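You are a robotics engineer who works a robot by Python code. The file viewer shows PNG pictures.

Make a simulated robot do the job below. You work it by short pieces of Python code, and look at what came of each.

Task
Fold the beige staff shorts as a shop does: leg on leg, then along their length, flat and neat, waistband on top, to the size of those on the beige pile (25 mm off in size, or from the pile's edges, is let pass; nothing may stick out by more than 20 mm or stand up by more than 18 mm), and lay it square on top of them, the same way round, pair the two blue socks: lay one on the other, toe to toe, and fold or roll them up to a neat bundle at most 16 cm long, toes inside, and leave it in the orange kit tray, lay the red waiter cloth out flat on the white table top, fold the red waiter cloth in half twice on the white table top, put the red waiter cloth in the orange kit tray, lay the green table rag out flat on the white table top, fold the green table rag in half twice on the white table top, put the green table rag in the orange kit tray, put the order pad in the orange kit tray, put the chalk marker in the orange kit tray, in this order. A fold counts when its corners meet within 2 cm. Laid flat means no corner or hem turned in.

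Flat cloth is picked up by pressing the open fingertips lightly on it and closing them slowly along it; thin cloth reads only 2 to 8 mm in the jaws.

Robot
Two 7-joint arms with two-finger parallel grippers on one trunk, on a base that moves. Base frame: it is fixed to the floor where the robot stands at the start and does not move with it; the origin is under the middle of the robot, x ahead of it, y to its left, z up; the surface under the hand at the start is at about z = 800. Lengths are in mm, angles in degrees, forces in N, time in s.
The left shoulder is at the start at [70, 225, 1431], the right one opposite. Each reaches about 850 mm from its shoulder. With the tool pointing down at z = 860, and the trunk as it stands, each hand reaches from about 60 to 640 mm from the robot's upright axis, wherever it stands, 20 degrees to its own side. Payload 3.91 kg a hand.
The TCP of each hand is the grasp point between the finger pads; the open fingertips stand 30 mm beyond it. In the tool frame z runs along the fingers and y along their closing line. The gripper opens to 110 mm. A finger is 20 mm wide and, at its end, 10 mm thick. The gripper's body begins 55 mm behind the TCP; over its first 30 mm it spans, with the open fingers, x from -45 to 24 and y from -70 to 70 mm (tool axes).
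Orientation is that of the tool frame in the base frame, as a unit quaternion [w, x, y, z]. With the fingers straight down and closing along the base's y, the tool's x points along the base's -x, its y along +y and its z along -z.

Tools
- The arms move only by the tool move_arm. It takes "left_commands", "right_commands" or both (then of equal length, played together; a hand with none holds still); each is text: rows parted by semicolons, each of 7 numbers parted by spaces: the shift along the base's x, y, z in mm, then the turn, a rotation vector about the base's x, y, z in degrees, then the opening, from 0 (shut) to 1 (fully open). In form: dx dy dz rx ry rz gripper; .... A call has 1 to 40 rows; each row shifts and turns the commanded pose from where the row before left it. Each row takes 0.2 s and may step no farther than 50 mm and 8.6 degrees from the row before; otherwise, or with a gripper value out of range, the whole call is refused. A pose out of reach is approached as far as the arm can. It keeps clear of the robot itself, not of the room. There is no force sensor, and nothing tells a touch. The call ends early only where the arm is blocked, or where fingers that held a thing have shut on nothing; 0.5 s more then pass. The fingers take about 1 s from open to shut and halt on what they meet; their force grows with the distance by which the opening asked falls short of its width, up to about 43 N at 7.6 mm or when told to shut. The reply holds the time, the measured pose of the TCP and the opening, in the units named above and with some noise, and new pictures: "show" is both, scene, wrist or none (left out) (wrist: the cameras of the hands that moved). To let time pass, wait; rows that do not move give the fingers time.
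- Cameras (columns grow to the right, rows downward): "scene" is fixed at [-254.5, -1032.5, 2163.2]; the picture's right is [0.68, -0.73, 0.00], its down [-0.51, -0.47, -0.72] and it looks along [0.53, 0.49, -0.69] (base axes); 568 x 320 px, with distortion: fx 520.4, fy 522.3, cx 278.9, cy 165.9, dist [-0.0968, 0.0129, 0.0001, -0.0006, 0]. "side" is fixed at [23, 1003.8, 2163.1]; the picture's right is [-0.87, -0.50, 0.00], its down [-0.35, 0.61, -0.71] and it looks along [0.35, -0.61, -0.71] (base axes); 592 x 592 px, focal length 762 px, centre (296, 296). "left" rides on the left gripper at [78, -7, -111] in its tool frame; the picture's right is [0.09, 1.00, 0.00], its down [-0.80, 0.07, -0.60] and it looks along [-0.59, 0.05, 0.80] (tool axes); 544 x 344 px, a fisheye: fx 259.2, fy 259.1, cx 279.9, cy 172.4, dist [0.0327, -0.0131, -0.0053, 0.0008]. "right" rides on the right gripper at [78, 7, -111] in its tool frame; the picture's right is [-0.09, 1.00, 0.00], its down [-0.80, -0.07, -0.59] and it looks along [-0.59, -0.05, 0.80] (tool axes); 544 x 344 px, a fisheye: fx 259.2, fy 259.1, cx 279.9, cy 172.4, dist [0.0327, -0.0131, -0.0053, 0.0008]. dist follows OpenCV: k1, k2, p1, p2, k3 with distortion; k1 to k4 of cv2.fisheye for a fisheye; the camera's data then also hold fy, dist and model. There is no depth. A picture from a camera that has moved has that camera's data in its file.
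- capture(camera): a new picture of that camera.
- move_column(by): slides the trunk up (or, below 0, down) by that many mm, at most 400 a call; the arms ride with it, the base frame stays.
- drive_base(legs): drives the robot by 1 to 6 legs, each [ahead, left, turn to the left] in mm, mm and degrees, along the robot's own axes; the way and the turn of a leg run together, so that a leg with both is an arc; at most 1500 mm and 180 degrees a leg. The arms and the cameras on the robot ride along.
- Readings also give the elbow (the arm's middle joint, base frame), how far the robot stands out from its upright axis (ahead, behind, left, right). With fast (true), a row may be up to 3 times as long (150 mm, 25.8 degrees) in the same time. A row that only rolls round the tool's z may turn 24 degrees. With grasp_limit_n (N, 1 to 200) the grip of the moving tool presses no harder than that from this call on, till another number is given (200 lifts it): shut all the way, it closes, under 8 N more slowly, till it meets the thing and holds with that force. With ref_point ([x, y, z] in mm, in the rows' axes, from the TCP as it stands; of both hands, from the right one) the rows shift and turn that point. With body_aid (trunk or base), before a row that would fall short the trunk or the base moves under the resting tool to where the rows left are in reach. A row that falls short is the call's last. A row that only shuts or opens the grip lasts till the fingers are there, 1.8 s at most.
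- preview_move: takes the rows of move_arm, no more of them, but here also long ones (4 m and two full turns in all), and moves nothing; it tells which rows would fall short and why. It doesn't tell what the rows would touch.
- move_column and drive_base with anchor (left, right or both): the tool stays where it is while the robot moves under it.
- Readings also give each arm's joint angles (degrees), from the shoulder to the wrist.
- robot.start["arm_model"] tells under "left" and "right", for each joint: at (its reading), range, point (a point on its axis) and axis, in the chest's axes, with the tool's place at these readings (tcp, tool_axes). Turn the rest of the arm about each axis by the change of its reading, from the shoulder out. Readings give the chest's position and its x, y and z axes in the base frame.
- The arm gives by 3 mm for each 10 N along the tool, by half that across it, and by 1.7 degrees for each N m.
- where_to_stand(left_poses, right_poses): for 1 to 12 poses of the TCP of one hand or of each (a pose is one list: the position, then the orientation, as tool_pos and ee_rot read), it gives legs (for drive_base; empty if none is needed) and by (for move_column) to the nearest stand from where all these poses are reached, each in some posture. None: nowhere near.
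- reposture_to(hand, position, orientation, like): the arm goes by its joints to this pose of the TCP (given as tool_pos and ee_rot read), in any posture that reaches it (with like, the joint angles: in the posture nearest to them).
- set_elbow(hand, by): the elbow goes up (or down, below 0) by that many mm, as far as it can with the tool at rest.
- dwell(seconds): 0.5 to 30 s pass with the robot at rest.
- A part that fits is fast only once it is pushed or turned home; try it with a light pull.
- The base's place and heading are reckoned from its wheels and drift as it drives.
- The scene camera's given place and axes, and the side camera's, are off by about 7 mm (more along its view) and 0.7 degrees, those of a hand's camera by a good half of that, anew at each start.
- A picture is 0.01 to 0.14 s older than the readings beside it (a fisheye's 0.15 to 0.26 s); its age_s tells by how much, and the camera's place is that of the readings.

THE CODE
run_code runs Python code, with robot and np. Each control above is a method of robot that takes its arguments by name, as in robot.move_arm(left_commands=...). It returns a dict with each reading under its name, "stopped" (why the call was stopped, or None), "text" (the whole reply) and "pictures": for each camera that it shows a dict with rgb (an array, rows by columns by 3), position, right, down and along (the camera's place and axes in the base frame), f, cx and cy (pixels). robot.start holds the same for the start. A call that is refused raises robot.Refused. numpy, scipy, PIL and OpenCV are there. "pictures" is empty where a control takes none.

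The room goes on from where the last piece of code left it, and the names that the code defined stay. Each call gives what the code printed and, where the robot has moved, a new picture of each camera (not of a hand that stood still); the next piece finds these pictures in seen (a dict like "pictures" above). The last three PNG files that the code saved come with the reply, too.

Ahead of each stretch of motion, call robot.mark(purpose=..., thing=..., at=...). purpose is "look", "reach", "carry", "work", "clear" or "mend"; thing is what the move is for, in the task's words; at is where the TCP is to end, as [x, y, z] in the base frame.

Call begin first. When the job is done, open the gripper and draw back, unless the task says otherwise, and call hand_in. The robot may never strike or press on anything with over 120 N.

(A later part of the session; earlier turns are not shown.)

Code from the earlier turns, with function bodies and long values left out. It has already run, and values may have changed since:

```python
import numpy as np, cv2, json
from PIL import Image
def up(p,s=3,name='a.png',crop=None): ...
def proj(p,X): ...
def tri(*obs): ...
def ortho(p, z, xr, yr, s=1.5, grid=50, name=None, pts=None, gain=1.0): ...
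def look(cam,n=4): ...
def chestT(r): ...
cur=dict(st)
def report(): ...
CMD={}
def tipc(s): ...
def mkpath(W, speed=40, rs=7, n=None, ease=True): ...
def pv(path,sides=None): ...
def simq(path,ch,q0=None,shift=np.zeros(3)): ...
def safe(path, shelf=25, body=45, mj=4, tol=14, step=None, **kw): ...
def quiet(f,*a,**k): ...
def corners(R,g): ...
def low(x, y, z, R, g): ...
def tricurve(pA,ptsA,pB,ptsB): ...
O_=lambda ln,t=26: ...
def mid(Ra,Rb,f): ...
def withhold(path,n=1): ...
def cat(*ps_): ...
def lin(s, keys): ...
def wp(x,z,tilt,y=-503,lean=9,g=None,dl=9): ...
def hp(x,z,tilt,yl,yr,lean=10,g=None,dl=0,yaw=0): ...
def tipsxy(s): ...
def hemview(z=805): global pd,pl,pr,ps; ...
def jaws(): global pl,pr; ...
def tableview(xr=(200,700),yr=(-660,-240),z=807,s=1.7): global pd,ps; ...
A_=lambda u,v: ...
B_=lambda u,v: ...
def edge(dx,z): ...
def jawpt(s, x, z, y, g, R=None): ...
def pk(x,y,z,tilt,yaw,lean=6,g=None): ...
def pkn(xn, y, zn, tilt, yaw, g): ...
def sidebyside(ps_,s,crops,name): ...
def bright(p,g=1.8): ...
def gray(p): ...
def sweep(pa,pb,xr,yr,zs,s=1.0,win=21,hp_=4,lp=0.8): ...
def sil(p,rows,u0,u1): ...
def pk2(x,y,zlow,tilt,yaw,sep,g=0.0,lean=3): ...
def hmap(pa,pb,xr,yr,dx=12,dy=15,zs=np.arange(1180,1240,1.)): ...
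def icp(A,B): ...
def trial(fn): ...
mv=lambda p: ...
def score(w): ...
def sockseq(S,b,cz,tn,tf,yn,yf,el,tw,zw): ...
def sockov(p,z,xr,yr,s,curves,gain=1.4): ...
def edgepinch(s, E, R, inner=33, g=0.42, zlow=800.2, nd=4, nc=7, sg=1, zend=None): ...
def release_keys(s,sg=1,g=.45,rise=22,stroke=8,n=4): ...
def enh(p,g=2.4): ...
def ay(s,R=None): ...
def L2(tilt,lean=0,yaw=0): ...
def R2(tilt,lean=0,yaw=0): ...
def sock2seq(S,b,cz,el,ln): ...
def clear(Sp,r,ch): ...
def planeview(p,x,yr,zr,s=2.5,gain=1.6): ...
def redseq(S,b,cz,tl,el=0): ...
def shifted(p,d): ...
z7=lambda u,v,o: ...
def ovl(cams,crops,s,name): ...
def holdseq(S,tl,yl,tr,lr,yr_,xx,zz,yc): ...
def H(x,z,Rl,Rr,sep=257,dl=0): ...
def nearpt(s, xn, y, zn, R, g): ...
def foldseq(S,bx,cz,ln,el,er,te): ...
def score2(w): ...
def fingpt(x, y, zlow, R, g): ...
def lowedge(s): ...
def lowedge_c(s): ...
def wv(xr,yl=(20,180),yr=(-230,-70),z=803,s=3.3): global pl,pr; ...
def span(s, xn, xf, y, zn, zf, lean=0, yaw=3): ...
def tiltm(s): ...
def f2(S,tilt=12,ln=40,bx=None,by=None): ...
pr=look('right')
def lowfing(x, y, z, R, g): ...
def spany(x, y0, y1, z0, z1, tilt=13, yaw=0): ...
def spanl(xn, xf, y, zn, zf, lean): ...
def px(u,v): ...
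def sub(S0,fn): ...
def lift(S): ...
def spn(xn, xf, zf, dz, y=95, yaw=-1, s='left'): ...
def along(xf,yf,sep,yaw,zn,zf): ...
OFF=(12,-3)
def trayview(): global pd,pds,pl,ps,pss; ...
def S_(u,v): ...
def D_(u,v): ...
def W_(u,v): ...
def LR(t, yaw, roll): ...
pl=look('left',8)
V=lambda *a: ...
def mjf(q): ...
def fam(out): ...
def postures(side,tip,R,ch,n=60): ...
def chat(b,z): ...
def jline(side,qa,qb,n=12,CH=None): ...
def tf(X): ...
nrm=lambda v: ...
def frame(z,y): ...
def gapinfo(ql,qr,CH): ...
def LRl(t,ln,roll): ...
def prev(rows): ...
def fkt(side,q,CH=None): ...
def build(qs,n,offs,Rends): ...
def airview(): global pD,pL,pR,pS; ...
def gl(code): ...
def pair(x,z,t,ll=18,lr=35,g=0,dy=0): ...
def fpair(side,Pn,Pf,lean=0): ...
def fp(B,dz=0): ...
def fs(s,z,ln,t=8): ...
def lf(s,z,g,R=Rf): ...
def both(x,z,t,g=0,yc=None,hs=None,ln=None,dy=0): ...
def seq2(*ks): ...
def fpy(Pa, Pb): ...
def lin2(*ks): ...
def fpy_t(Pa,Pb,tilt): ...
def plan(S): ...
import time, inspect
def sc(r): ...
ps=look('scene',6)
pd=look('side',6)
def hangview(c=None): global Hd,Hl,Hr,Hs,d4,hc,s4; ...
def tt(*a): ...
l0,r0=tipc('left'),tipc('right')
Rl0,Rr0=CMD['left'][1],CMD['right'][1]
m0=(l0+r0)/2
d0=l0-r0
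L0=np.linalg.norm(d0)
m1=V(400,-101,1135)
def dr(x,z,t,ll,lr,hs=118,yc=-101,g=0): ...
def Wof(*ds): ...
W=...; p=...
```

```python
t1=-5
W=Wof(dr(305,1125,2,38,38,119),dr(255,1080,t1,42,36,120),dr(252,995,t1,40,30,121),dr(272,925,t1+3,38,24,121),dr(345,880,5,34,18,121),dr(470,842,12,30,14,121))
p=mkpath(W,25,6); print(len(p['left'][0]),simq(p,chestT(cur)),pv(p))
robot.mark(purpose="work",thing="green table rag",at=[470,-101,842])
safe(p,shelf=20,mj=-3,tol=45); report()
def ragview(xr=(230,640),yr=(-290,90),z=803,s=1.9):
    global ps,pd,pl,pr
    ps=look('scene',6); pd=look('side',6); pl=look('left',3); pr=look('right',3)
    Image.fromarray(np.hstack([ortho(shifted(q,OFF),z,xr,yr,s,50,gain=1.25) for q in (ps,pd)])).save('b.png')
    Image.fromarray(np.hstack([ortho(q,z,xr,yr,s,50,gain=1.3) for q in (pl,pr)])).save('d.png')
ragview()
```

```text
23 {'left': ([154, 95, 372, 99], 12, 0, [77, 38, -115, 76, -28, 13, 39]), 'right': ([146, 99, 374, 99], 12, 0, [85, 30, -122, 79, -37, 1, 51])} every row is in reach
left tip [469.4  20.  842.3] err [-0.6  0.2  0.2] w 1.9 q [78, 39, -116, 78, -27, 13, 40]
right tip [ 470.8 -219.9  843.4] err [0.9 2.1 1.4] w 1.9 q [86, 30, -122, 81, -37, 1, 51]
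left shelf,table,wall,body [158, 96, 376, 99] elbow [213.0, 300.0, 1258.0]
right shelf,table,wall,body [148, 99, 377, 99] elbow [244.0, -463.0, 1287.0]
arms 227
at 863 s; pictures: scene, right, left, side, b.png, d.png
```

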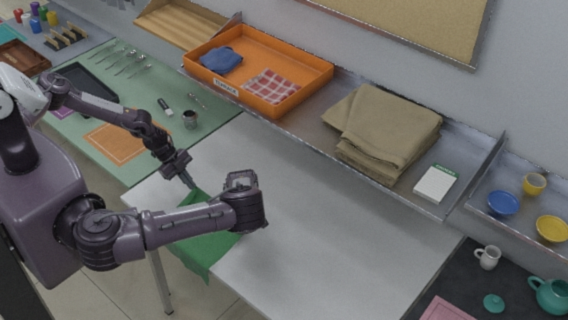

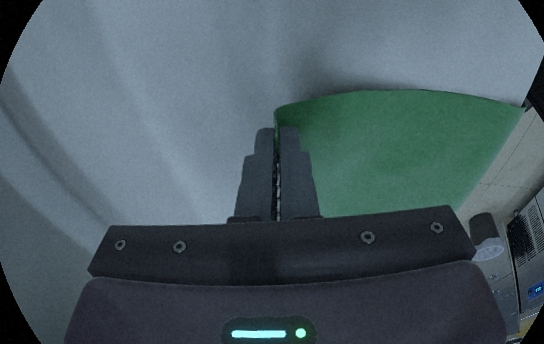

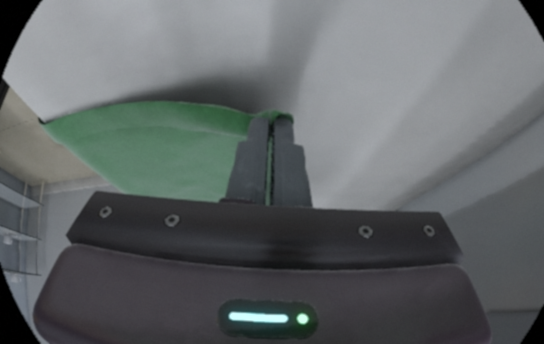

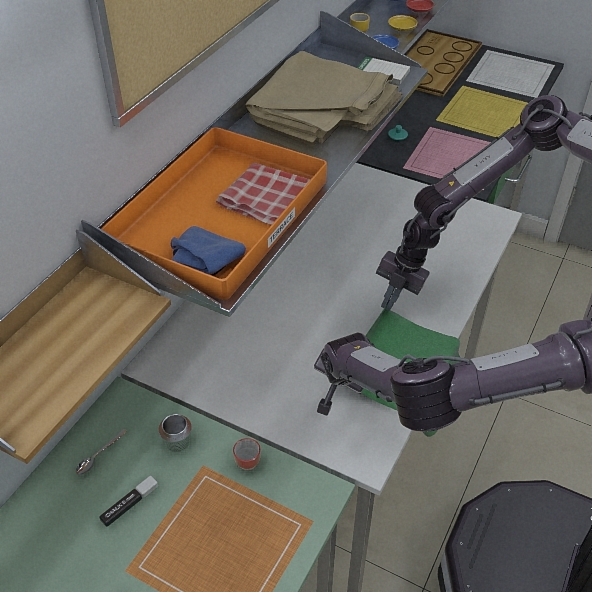

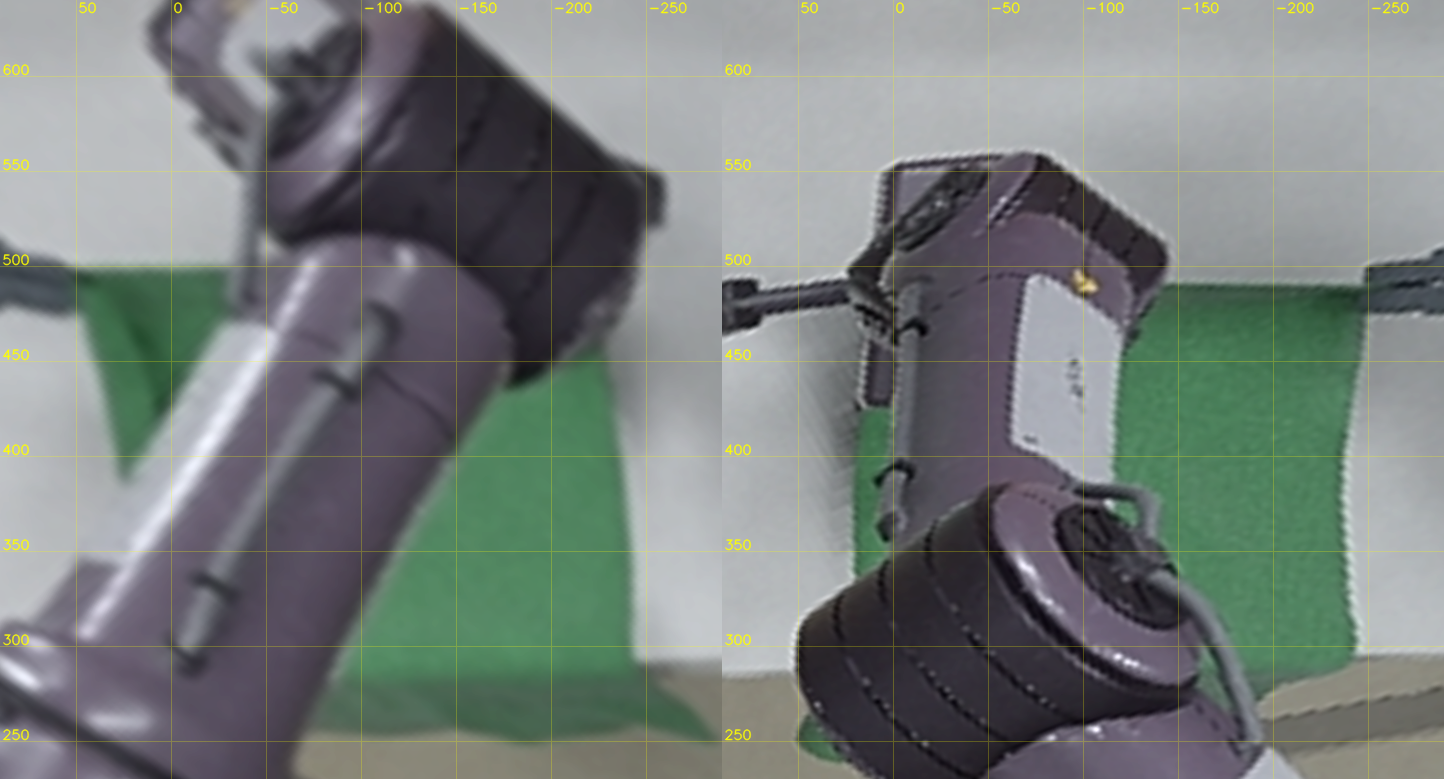

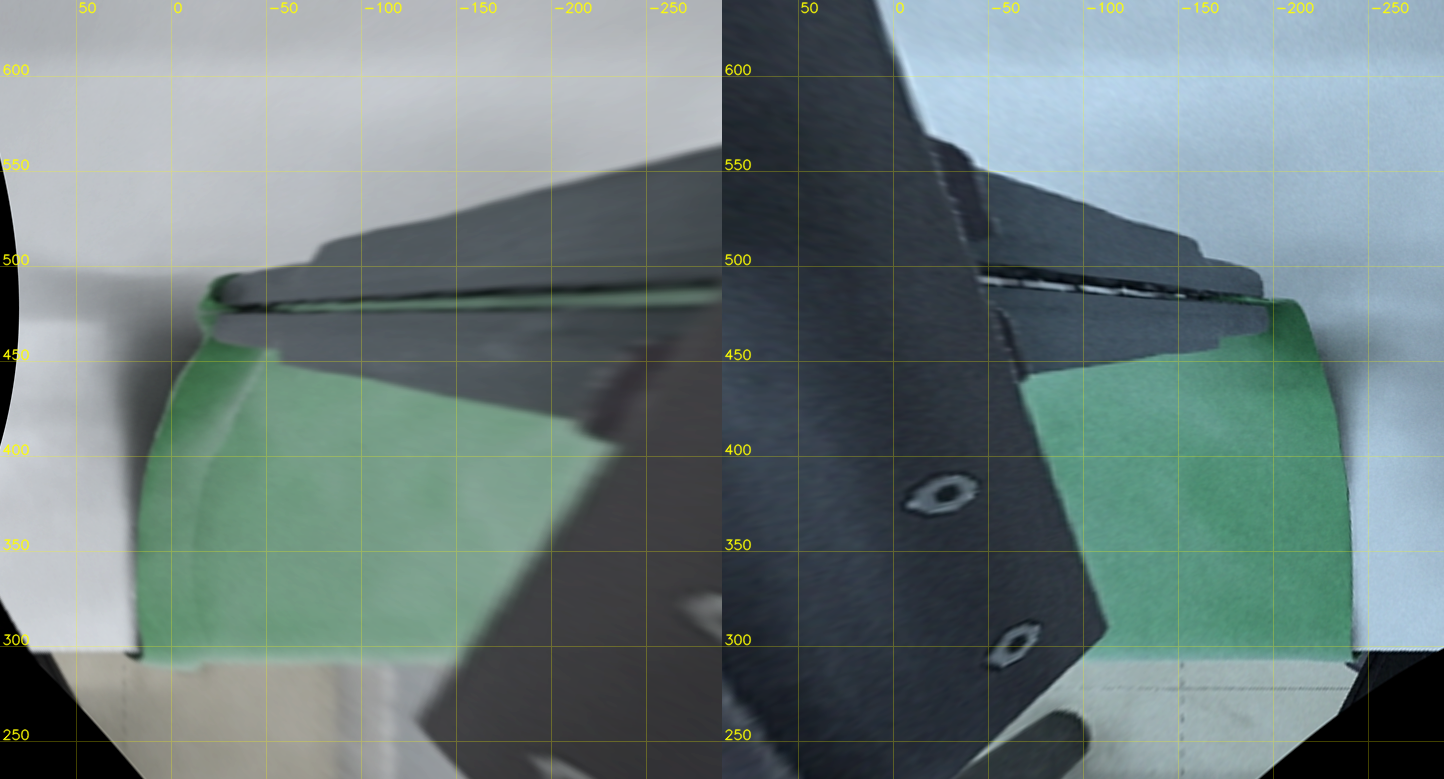

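```python
W=Wof(dr(525,825,15,28,12,120),dr(572,813,18,26,10,119.5))
p=mkpath(W,20,6); print(len(p['left'][0]),simq(p,chestT(cur)),pv(p))
robot.mark(purpose="work",thing="green table rag",at=[572,-101,813])
safe(p,shelf=20,mj=-3,tol=45); report()
ragview()
sidebyside([enh(pl,1.5),enh(pr,1.5)],5,[(200,70,340,190),(210,70,350,190)],'a.png')
```

```text
7 {'left': ([100, 61, 283, 99], 29, 0, [73, 20, -117, 45, -24, 21, 37]), 'right': ([89, 68, 285, 99], 22, 0, [78, 13, -124, 48, -34, 8, 46])} every row is in reach
left tip [572.   19.  813.5] err [0.1 0.7 0.5] w 1.9 q [73, 21, -115, 47, -26, 20, 35]
right tip [ 573.4 -219.3  813.6] err [1.5 1.3 0.7] w 1.9 q [78, 14, -122, 49, -35, 7, 45]
left shelf,table,wall,body [100, 64, 286, 99] elbow [247.0, 216.0, 1225.0]
right shelf,table,wall,body [87, 72, 287, 99] elbow [265.0, -382.0, 1247.0]
arms 209
at 865 s; pictures: scene, right, left, side, b.png, d.png, a.png
```

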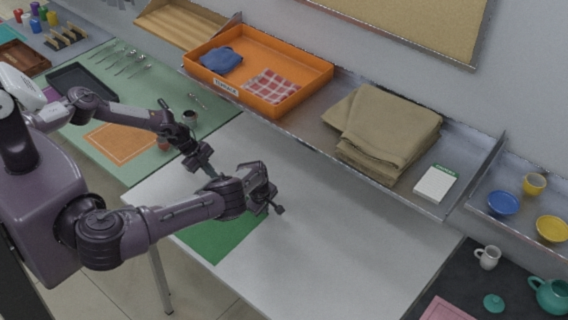

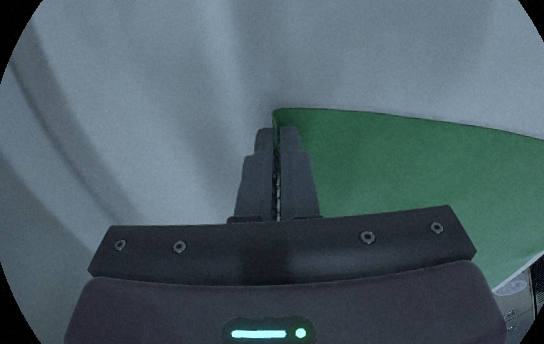

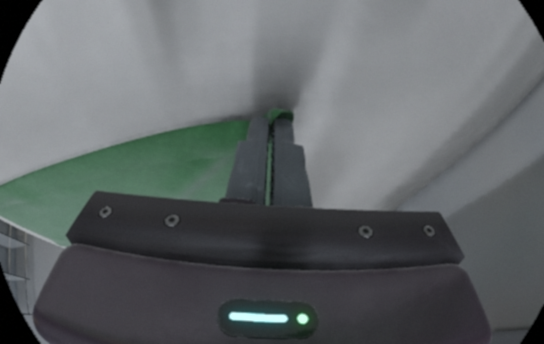

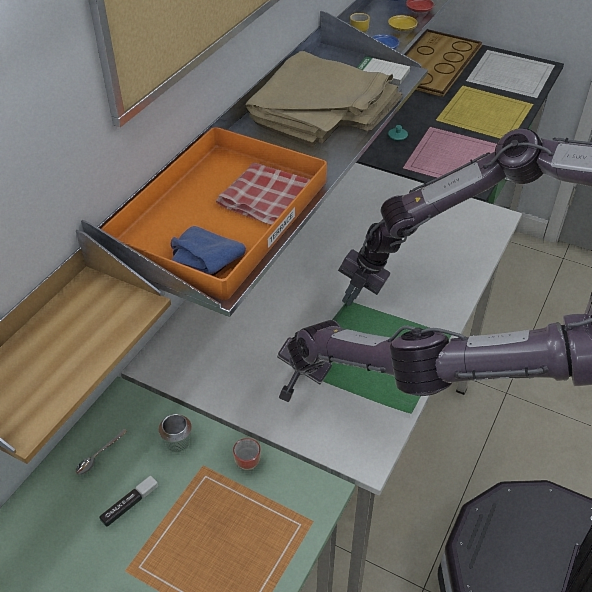

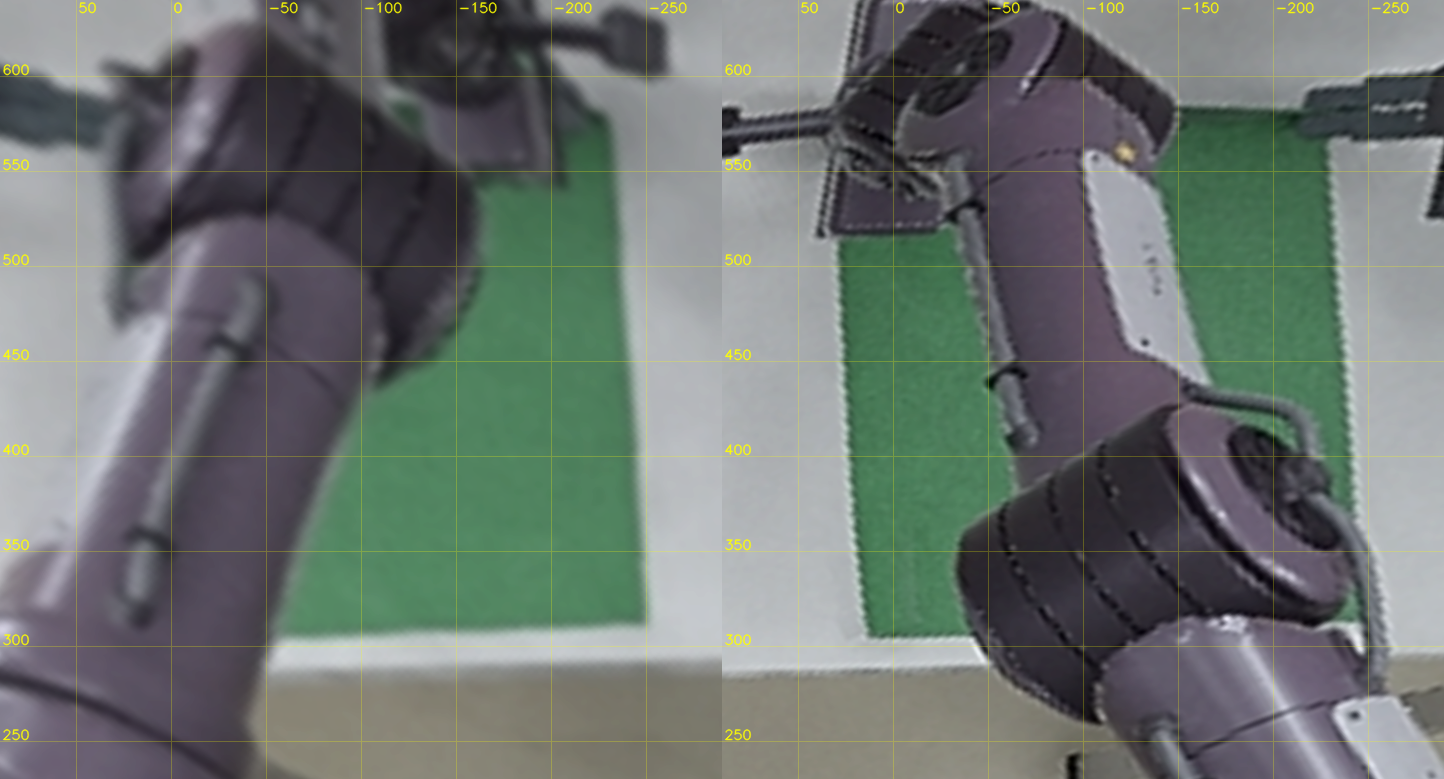

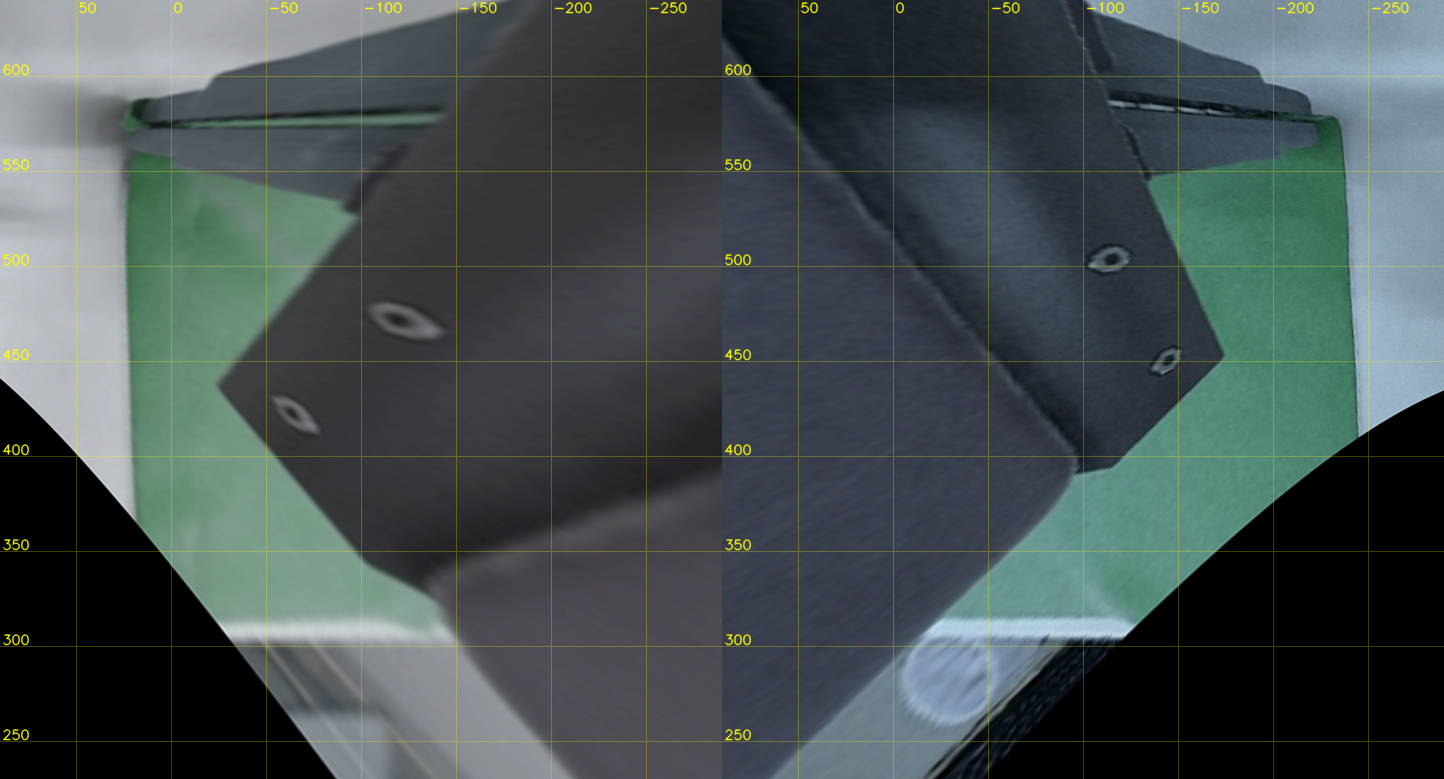

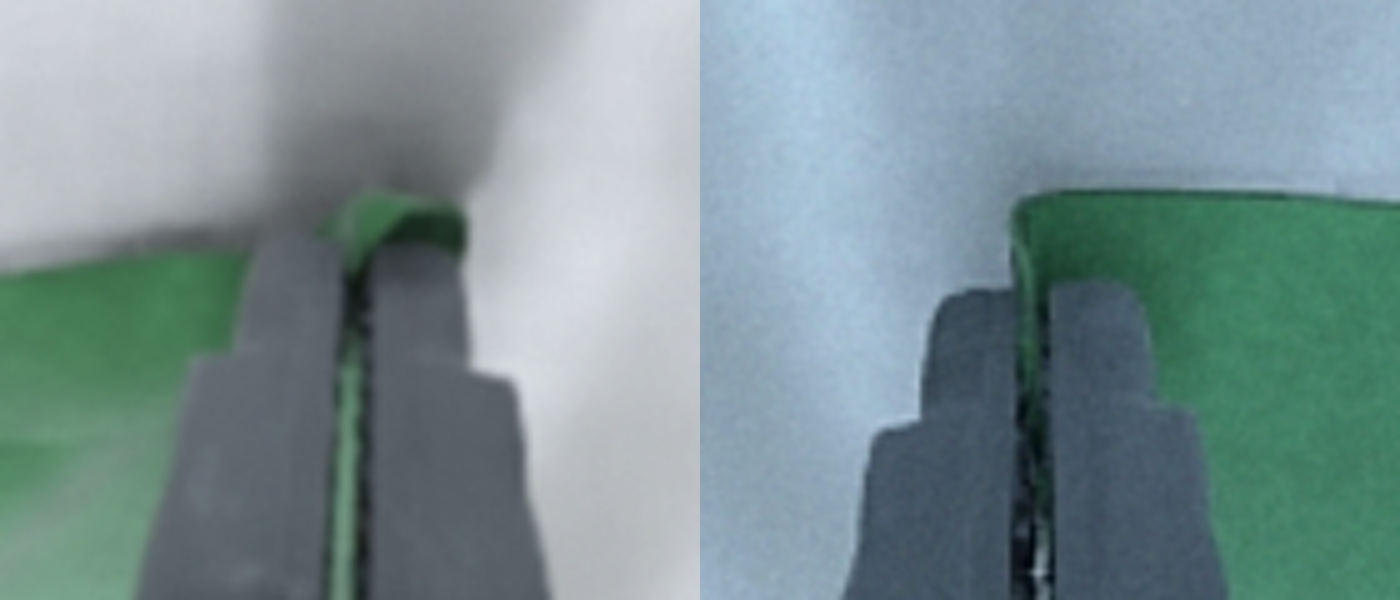

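```python
def nearf(P,R,g):
    a=R[:,1]*np.sign(R[0,1]); return np.array(P,float)+a*55*g
def zlowest(tip,R,g): return tip[2]+corners(R,g)[:,2].min()
K={}
for s,dy in (('left',14),('right',-3)):
    R=CMD[s][1]; P=tipc(s)
    t1_=nearf(P,R,.27); dz=803.0-zlowest(t1_,R,.27)
    print(s,zlowest(P,R,0),dz)
    K[s]=[(nearf(P+V(0,0,dz*.5),R,.27),R,.27,3),(nearf(P+V(3,0,dz),R,.27),R,.27,2),(nearf(P+V(36,dy,dz),R,.27),R,.27,4),(nearf(P+V(44,dy,22),R,.27),R,.27,2),(nearf(P+V(25,dy,60),R,.27),R,.27,2)]
p={**lin('left',K['left']),**lin('right',K['right'])}
print(simq(p,chestT(cur)),pv(p))
robot.mark(purpose="clear",thing="green table rag",at=[610,-101,875])
safe(p,shelf=20,mj=-3,tol=45); report()
ragview(xr=(260,670))
sidebyside([enh(pl,1.5),enh(pr,1.5)],3.6,[(170,20,370,190),(180,20,380,190)],'a.png')
```

```text
left 805.7406726991552 -2.7406726991551977
right 808.2583377471213 -5.258337747121459
{'left': ([41, 62, 225, 99], 0, 0, [87, 15, -146, 46, -3, 33, 65]), 'right': ([14, 67, 227, 99], 0, 12, [74, -4, -84, 2, -59, 2, 2])} every row is in reach
{'left': ([41, 62, 225, 99], 0, 0, [87, 15, -146, 46, -3, 33, 65]), 'right': ([14, 67, 227, 99], 0, 12, [74, -4, -84, 2, -59, 2, 2])}
Traceback (most recent call last):
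  File "code473", line 13, in <module>
    safe(p,shelf=20,mj=-3,tol=45); report()
    ~~~~^^^^^^^^^^^^^^^^^^^^^^^^^
  File "code59", line 6, in safe
    if bad: print(o); raise RuntimeError('margins')
                      ^^^^^^^^^^^^^^^^^^^^^^^^^^^^^
RuntimeError: margins
at 865 s; pictures: scene, side
```

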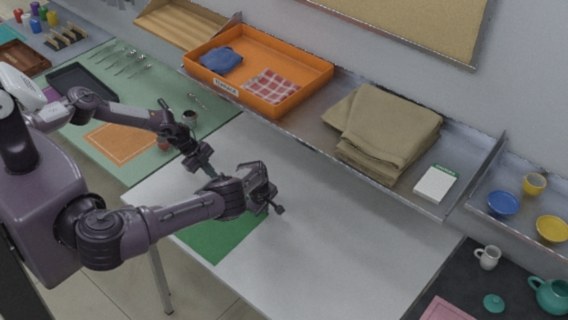

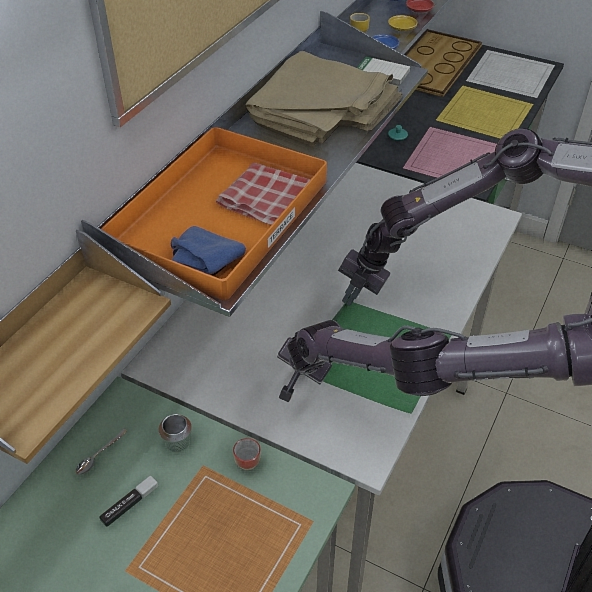

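```python
def nlow(x,y,z,R,g):
    # near finger's inner tip at (x,y), its lowest corner at height z
    t=nearf(V(x,y,0),R,g); t[2]+=z-zlowest(t,R,g); return t,R,g
K={}
for s,dy,F,ln in (('left',14,L2,26),('right',-3,R2,10)):
    P=tipc(s); g=.26
    K[s]=[(*nlow(P[0],P[1],804.5,F(20,ln),g),3),(*nlow(P[0]+4,P[1],803,F(24,ln),g),2),(*nlow(P[0]+35,P[1]+dy,803,F(33,ln),g),4),(*nlow(P[0]+42,P[1]+dy,822,F(34,ln),g),2),(*nlow(P[0]+15,P[1]+dy,865,F(28,ln+4),g),2)]
p={**lin('left',K['left']),**lin('right',K['right'])}
print(simq(p,chestT(cur)),pv(p))
robot.mark(purpose="clear",thing="green table rag",at=[600,-101,880])
safe(p,shelf=20,mj=5,tol=45); report()
ragview(xr=(260,670))
sidebyside([enh(pl,1.5),enh(pr,1.5)],3.6,[(170,0,370,170),(180,0,380,170)],'a.png')
```

```text
{'left': ([80, 45, 262, 99], 31, 0, [77, 30, -114, 57, -19, 17, 32]), 'right': ([77, 49, 266, 99], 23, 0, [84, 23, -121, 62, -28, 0, 43])} every row is in reach
left tip [599.1  33.3 881.2] err [-0.6  1.   0.2] w 29.0 q [78, 31, -114, 59, -18, 17, 32]
right tip [ 599.8 -224.4  879.3] err [ 0.2 -0.6  0.9] w 29.0 q [84, 24, -118, 64, -30, -2, 41]
left shelf,table,wall,body [82, 99, 279, 99] elbow [235.0, 264.0, 1255.0]
right shelf,table,wall,body [78, 99, 282, 99] elbow [255.0, -434.0, 1278.0]
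arms 245
at 868 s; pictures: scene, right, left, side, b.png, d.png, a.png
```

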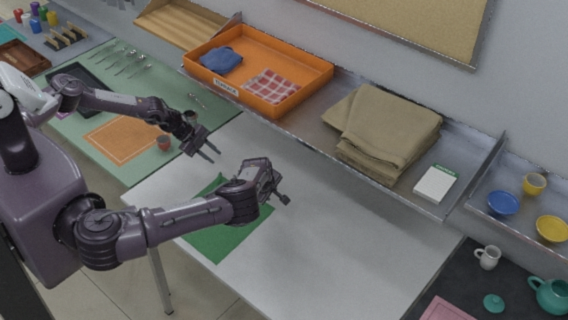

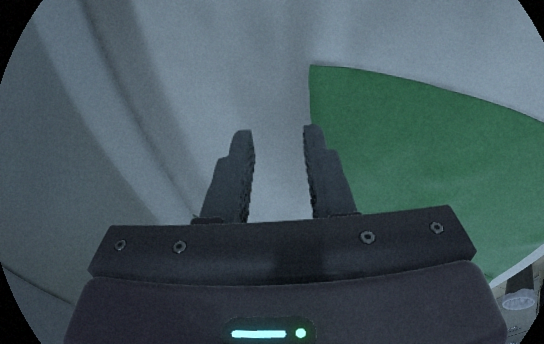

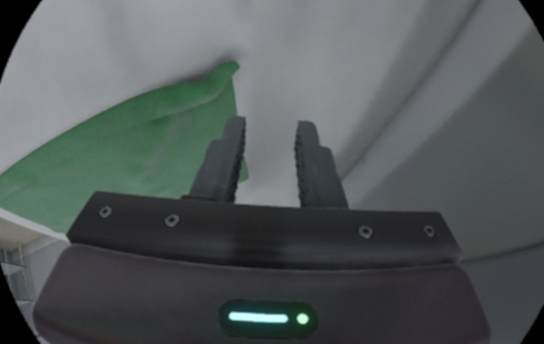

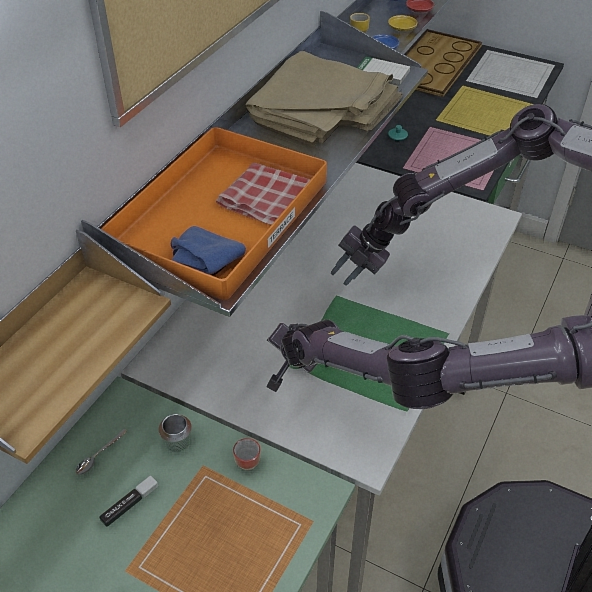

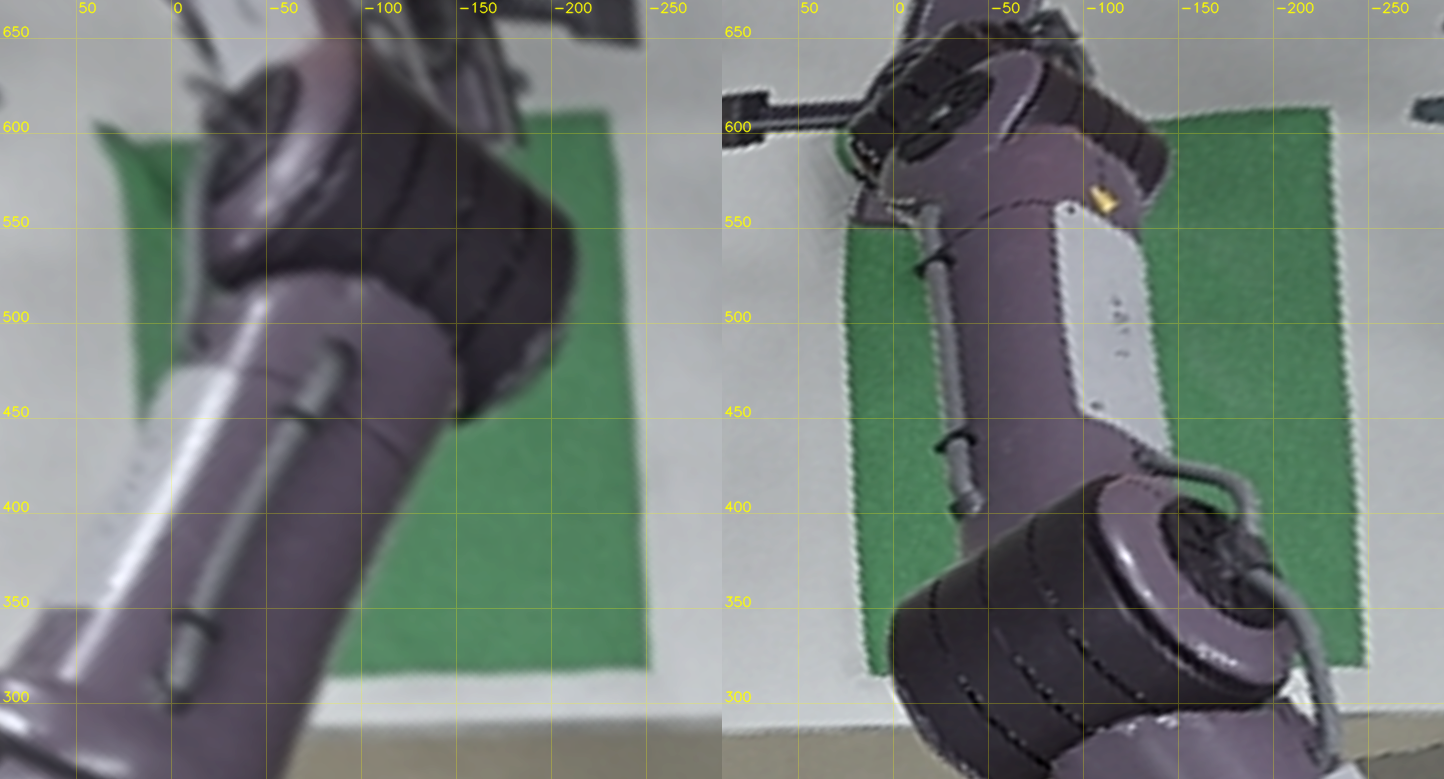

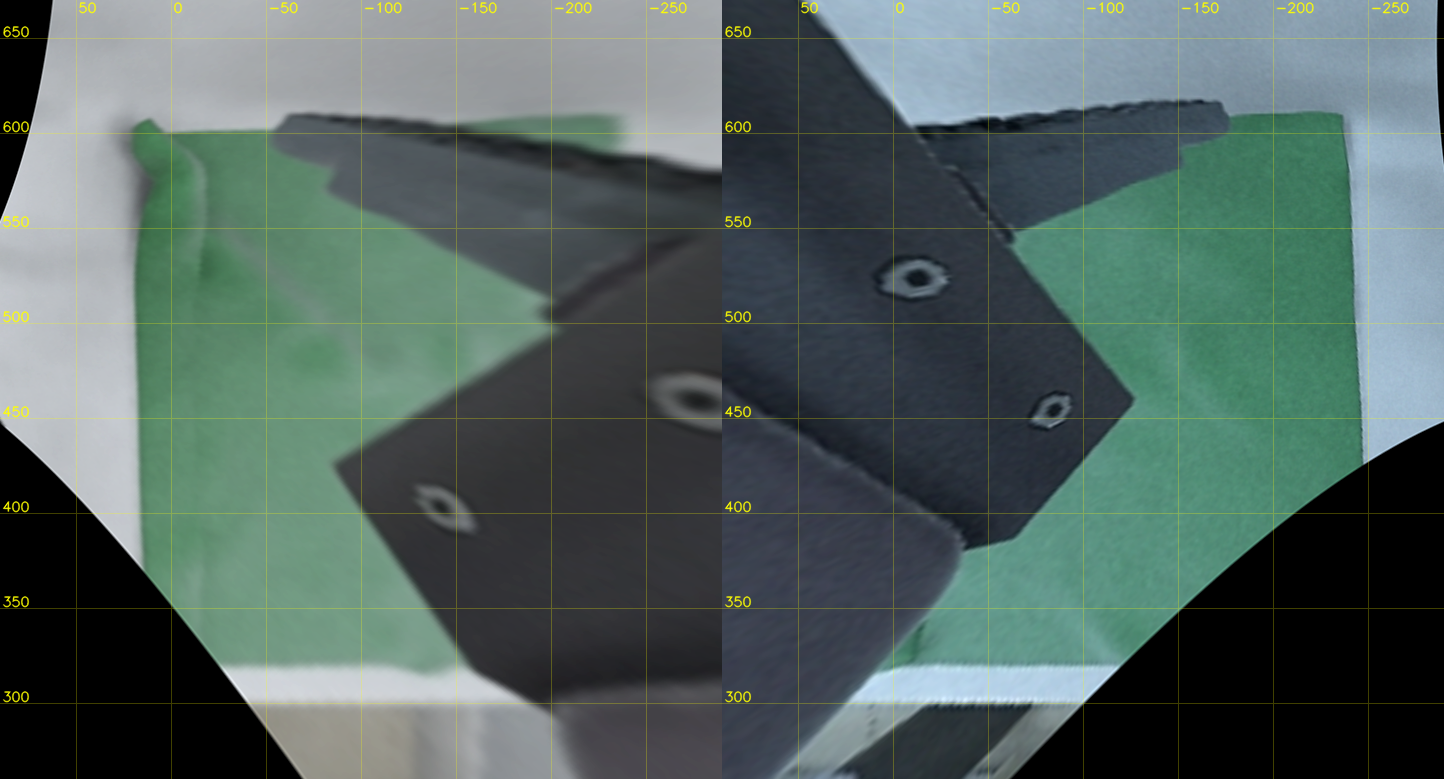

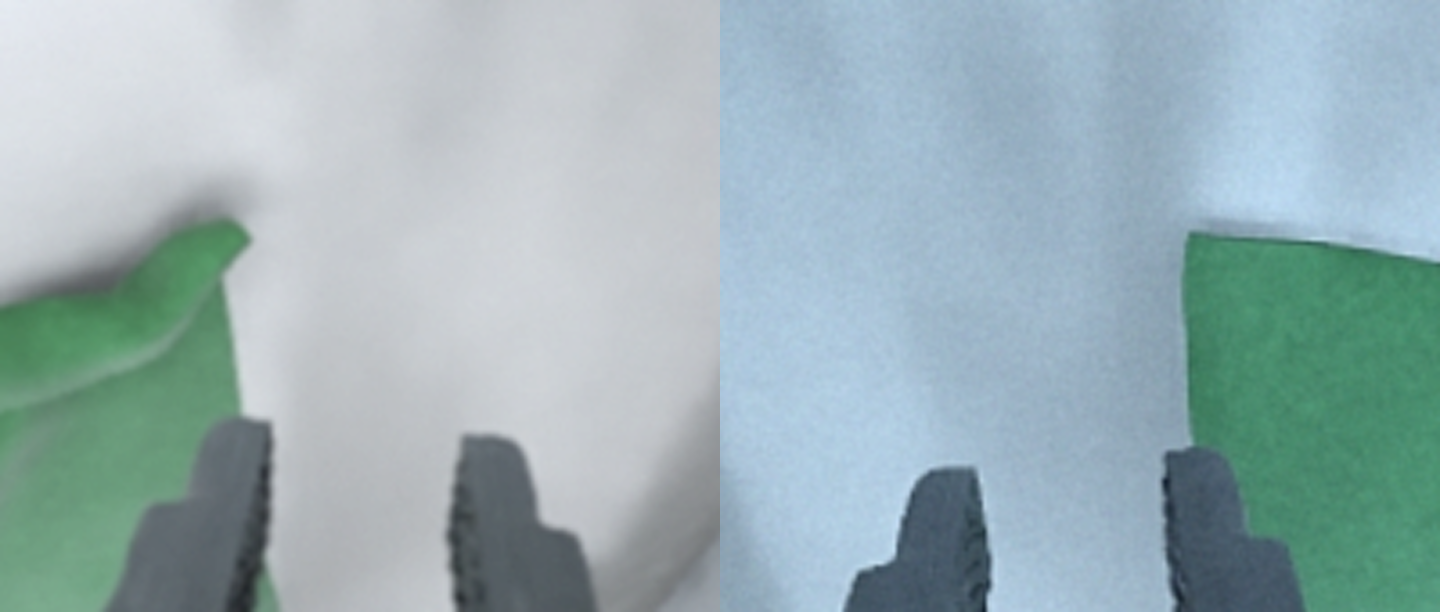

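```python
pl=look('left',8); ps=look('scene',10)
up(enh(pl,1.6),10,'a.png',crop=(160,45,260,125)); up(enh(ps,1.4),16,'b.png',crop=(195,160,245,200))
print(proj(shifted(ps,OFF),V(607,41,803)))
print(tri((pl,170+250/3.6,240/3.6),(shifted(ps,OFF),*proj(shifted(ps,OFF),V(607,41,803)))))
```

```text
[220.03918709 170.92688882]
(array([599.9,  28.7, 819. ]), [2.4, 2.4])
at 868 s; pictures: a.png, b.png
```

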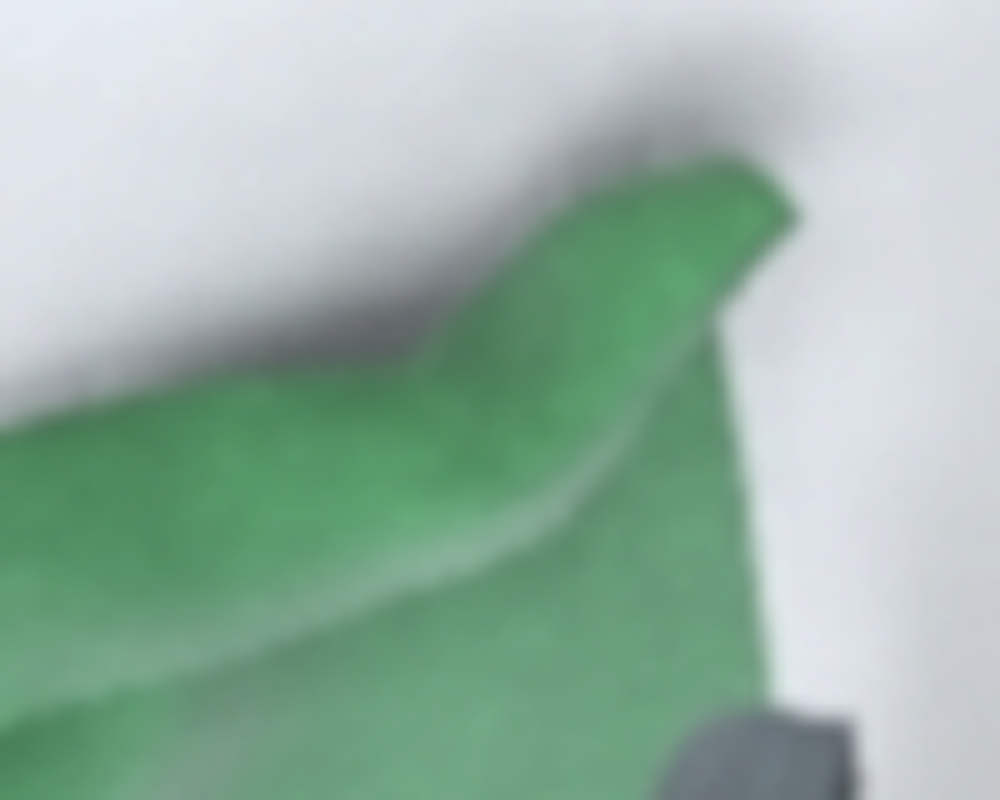

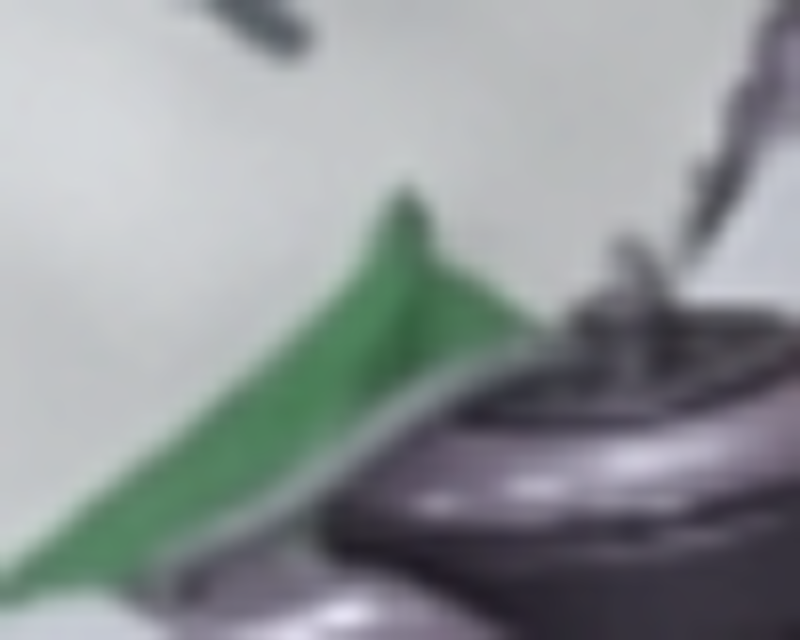

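```python
def lowpt(x,y,z,R,g):
    # tip such that the lowest fingertip corner is at (x,y,z)
    c=corners(R,g); return V(x,y,z)-c[c[:,2].argmin()],R,g
Rl=L2(26,8); Rr=R2(26,8); g=.12
K={'left':[(*lowpt(578,-22,830,Rl,g),3),(*lowpt(578,-22,802.3,Rl,g),3),(*lowpt(578,-22,802.3,Rl,g),1),(*lowpt(590,22,802.0,Rl,g),6),(*lowpt(593,30,801.8,Rl,g),3),(*lowpt(598,46,802.0,Rl,g),3),(*lowpt(590,50,835,Rl,g),2),(*lowpt(570,40,868,L2(26,14),g),2)],
   'right':[(*lowpt(575,-205,825,Rr,g),3),(*lowpt(575,-205,800.8,Rr,g),3),(*lowpt(575,-205,800.8,Rr,g),1),(*lowpt(575,-205,800.8,Rr,g),6),(*lowpt(575,-205,800.8,Rr,g),3),(*lowpt(575,-205,800.8,Rr,g),3),(*lowpt(572,-205,825,Rr,g),2),(*lowpt(560,-210,860,R2(26,14),g),2)]}
p={**lin('left',K['left']),**lin('right',K['right'])}
print(simq(p,chestT(cur)),pv(p))
robot.mark(purpose="work",thing="green table rag",at=[598,46,805])
safe(p,shelf=20,mj=5,tol=45); report()
ragview(xr=(260,670))
up(enh(pl,1.6),7,'a.png',crop=(150,10,300,140))
```

```text
{'left': ([81, 54, 262, 99], 27, 0, [83, 26, -117, 65, -31, -1, 40]), 'right': ([85, 53, 281, 99], 26, 0, [82, 23, -118, 66, -31, -3, 44])} every row is in reach
left tip [583.6  30.1 878.3] err [-0.2 -0.1  0.8] w 12.8 q [83, 27, -117, 67, -31, -1, 40]
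right tip [ 574.1 -201.   869.9] err [ 0.3 -0.6  0.5] w 12.8 q [83, 24, -118, 68, -31, -4, 44]
left shelf,table,wall,body [85, 99, 294, 99] elbow [248.0, 246.0, 1279.0]
right shelf,table,wall,body [97, 99, 304, 99] elbow [256.0, -432.0, 1277.0]
arms 188
at 874 s; pictures: scene, right, left, side, b.png, d.png, a.png
```

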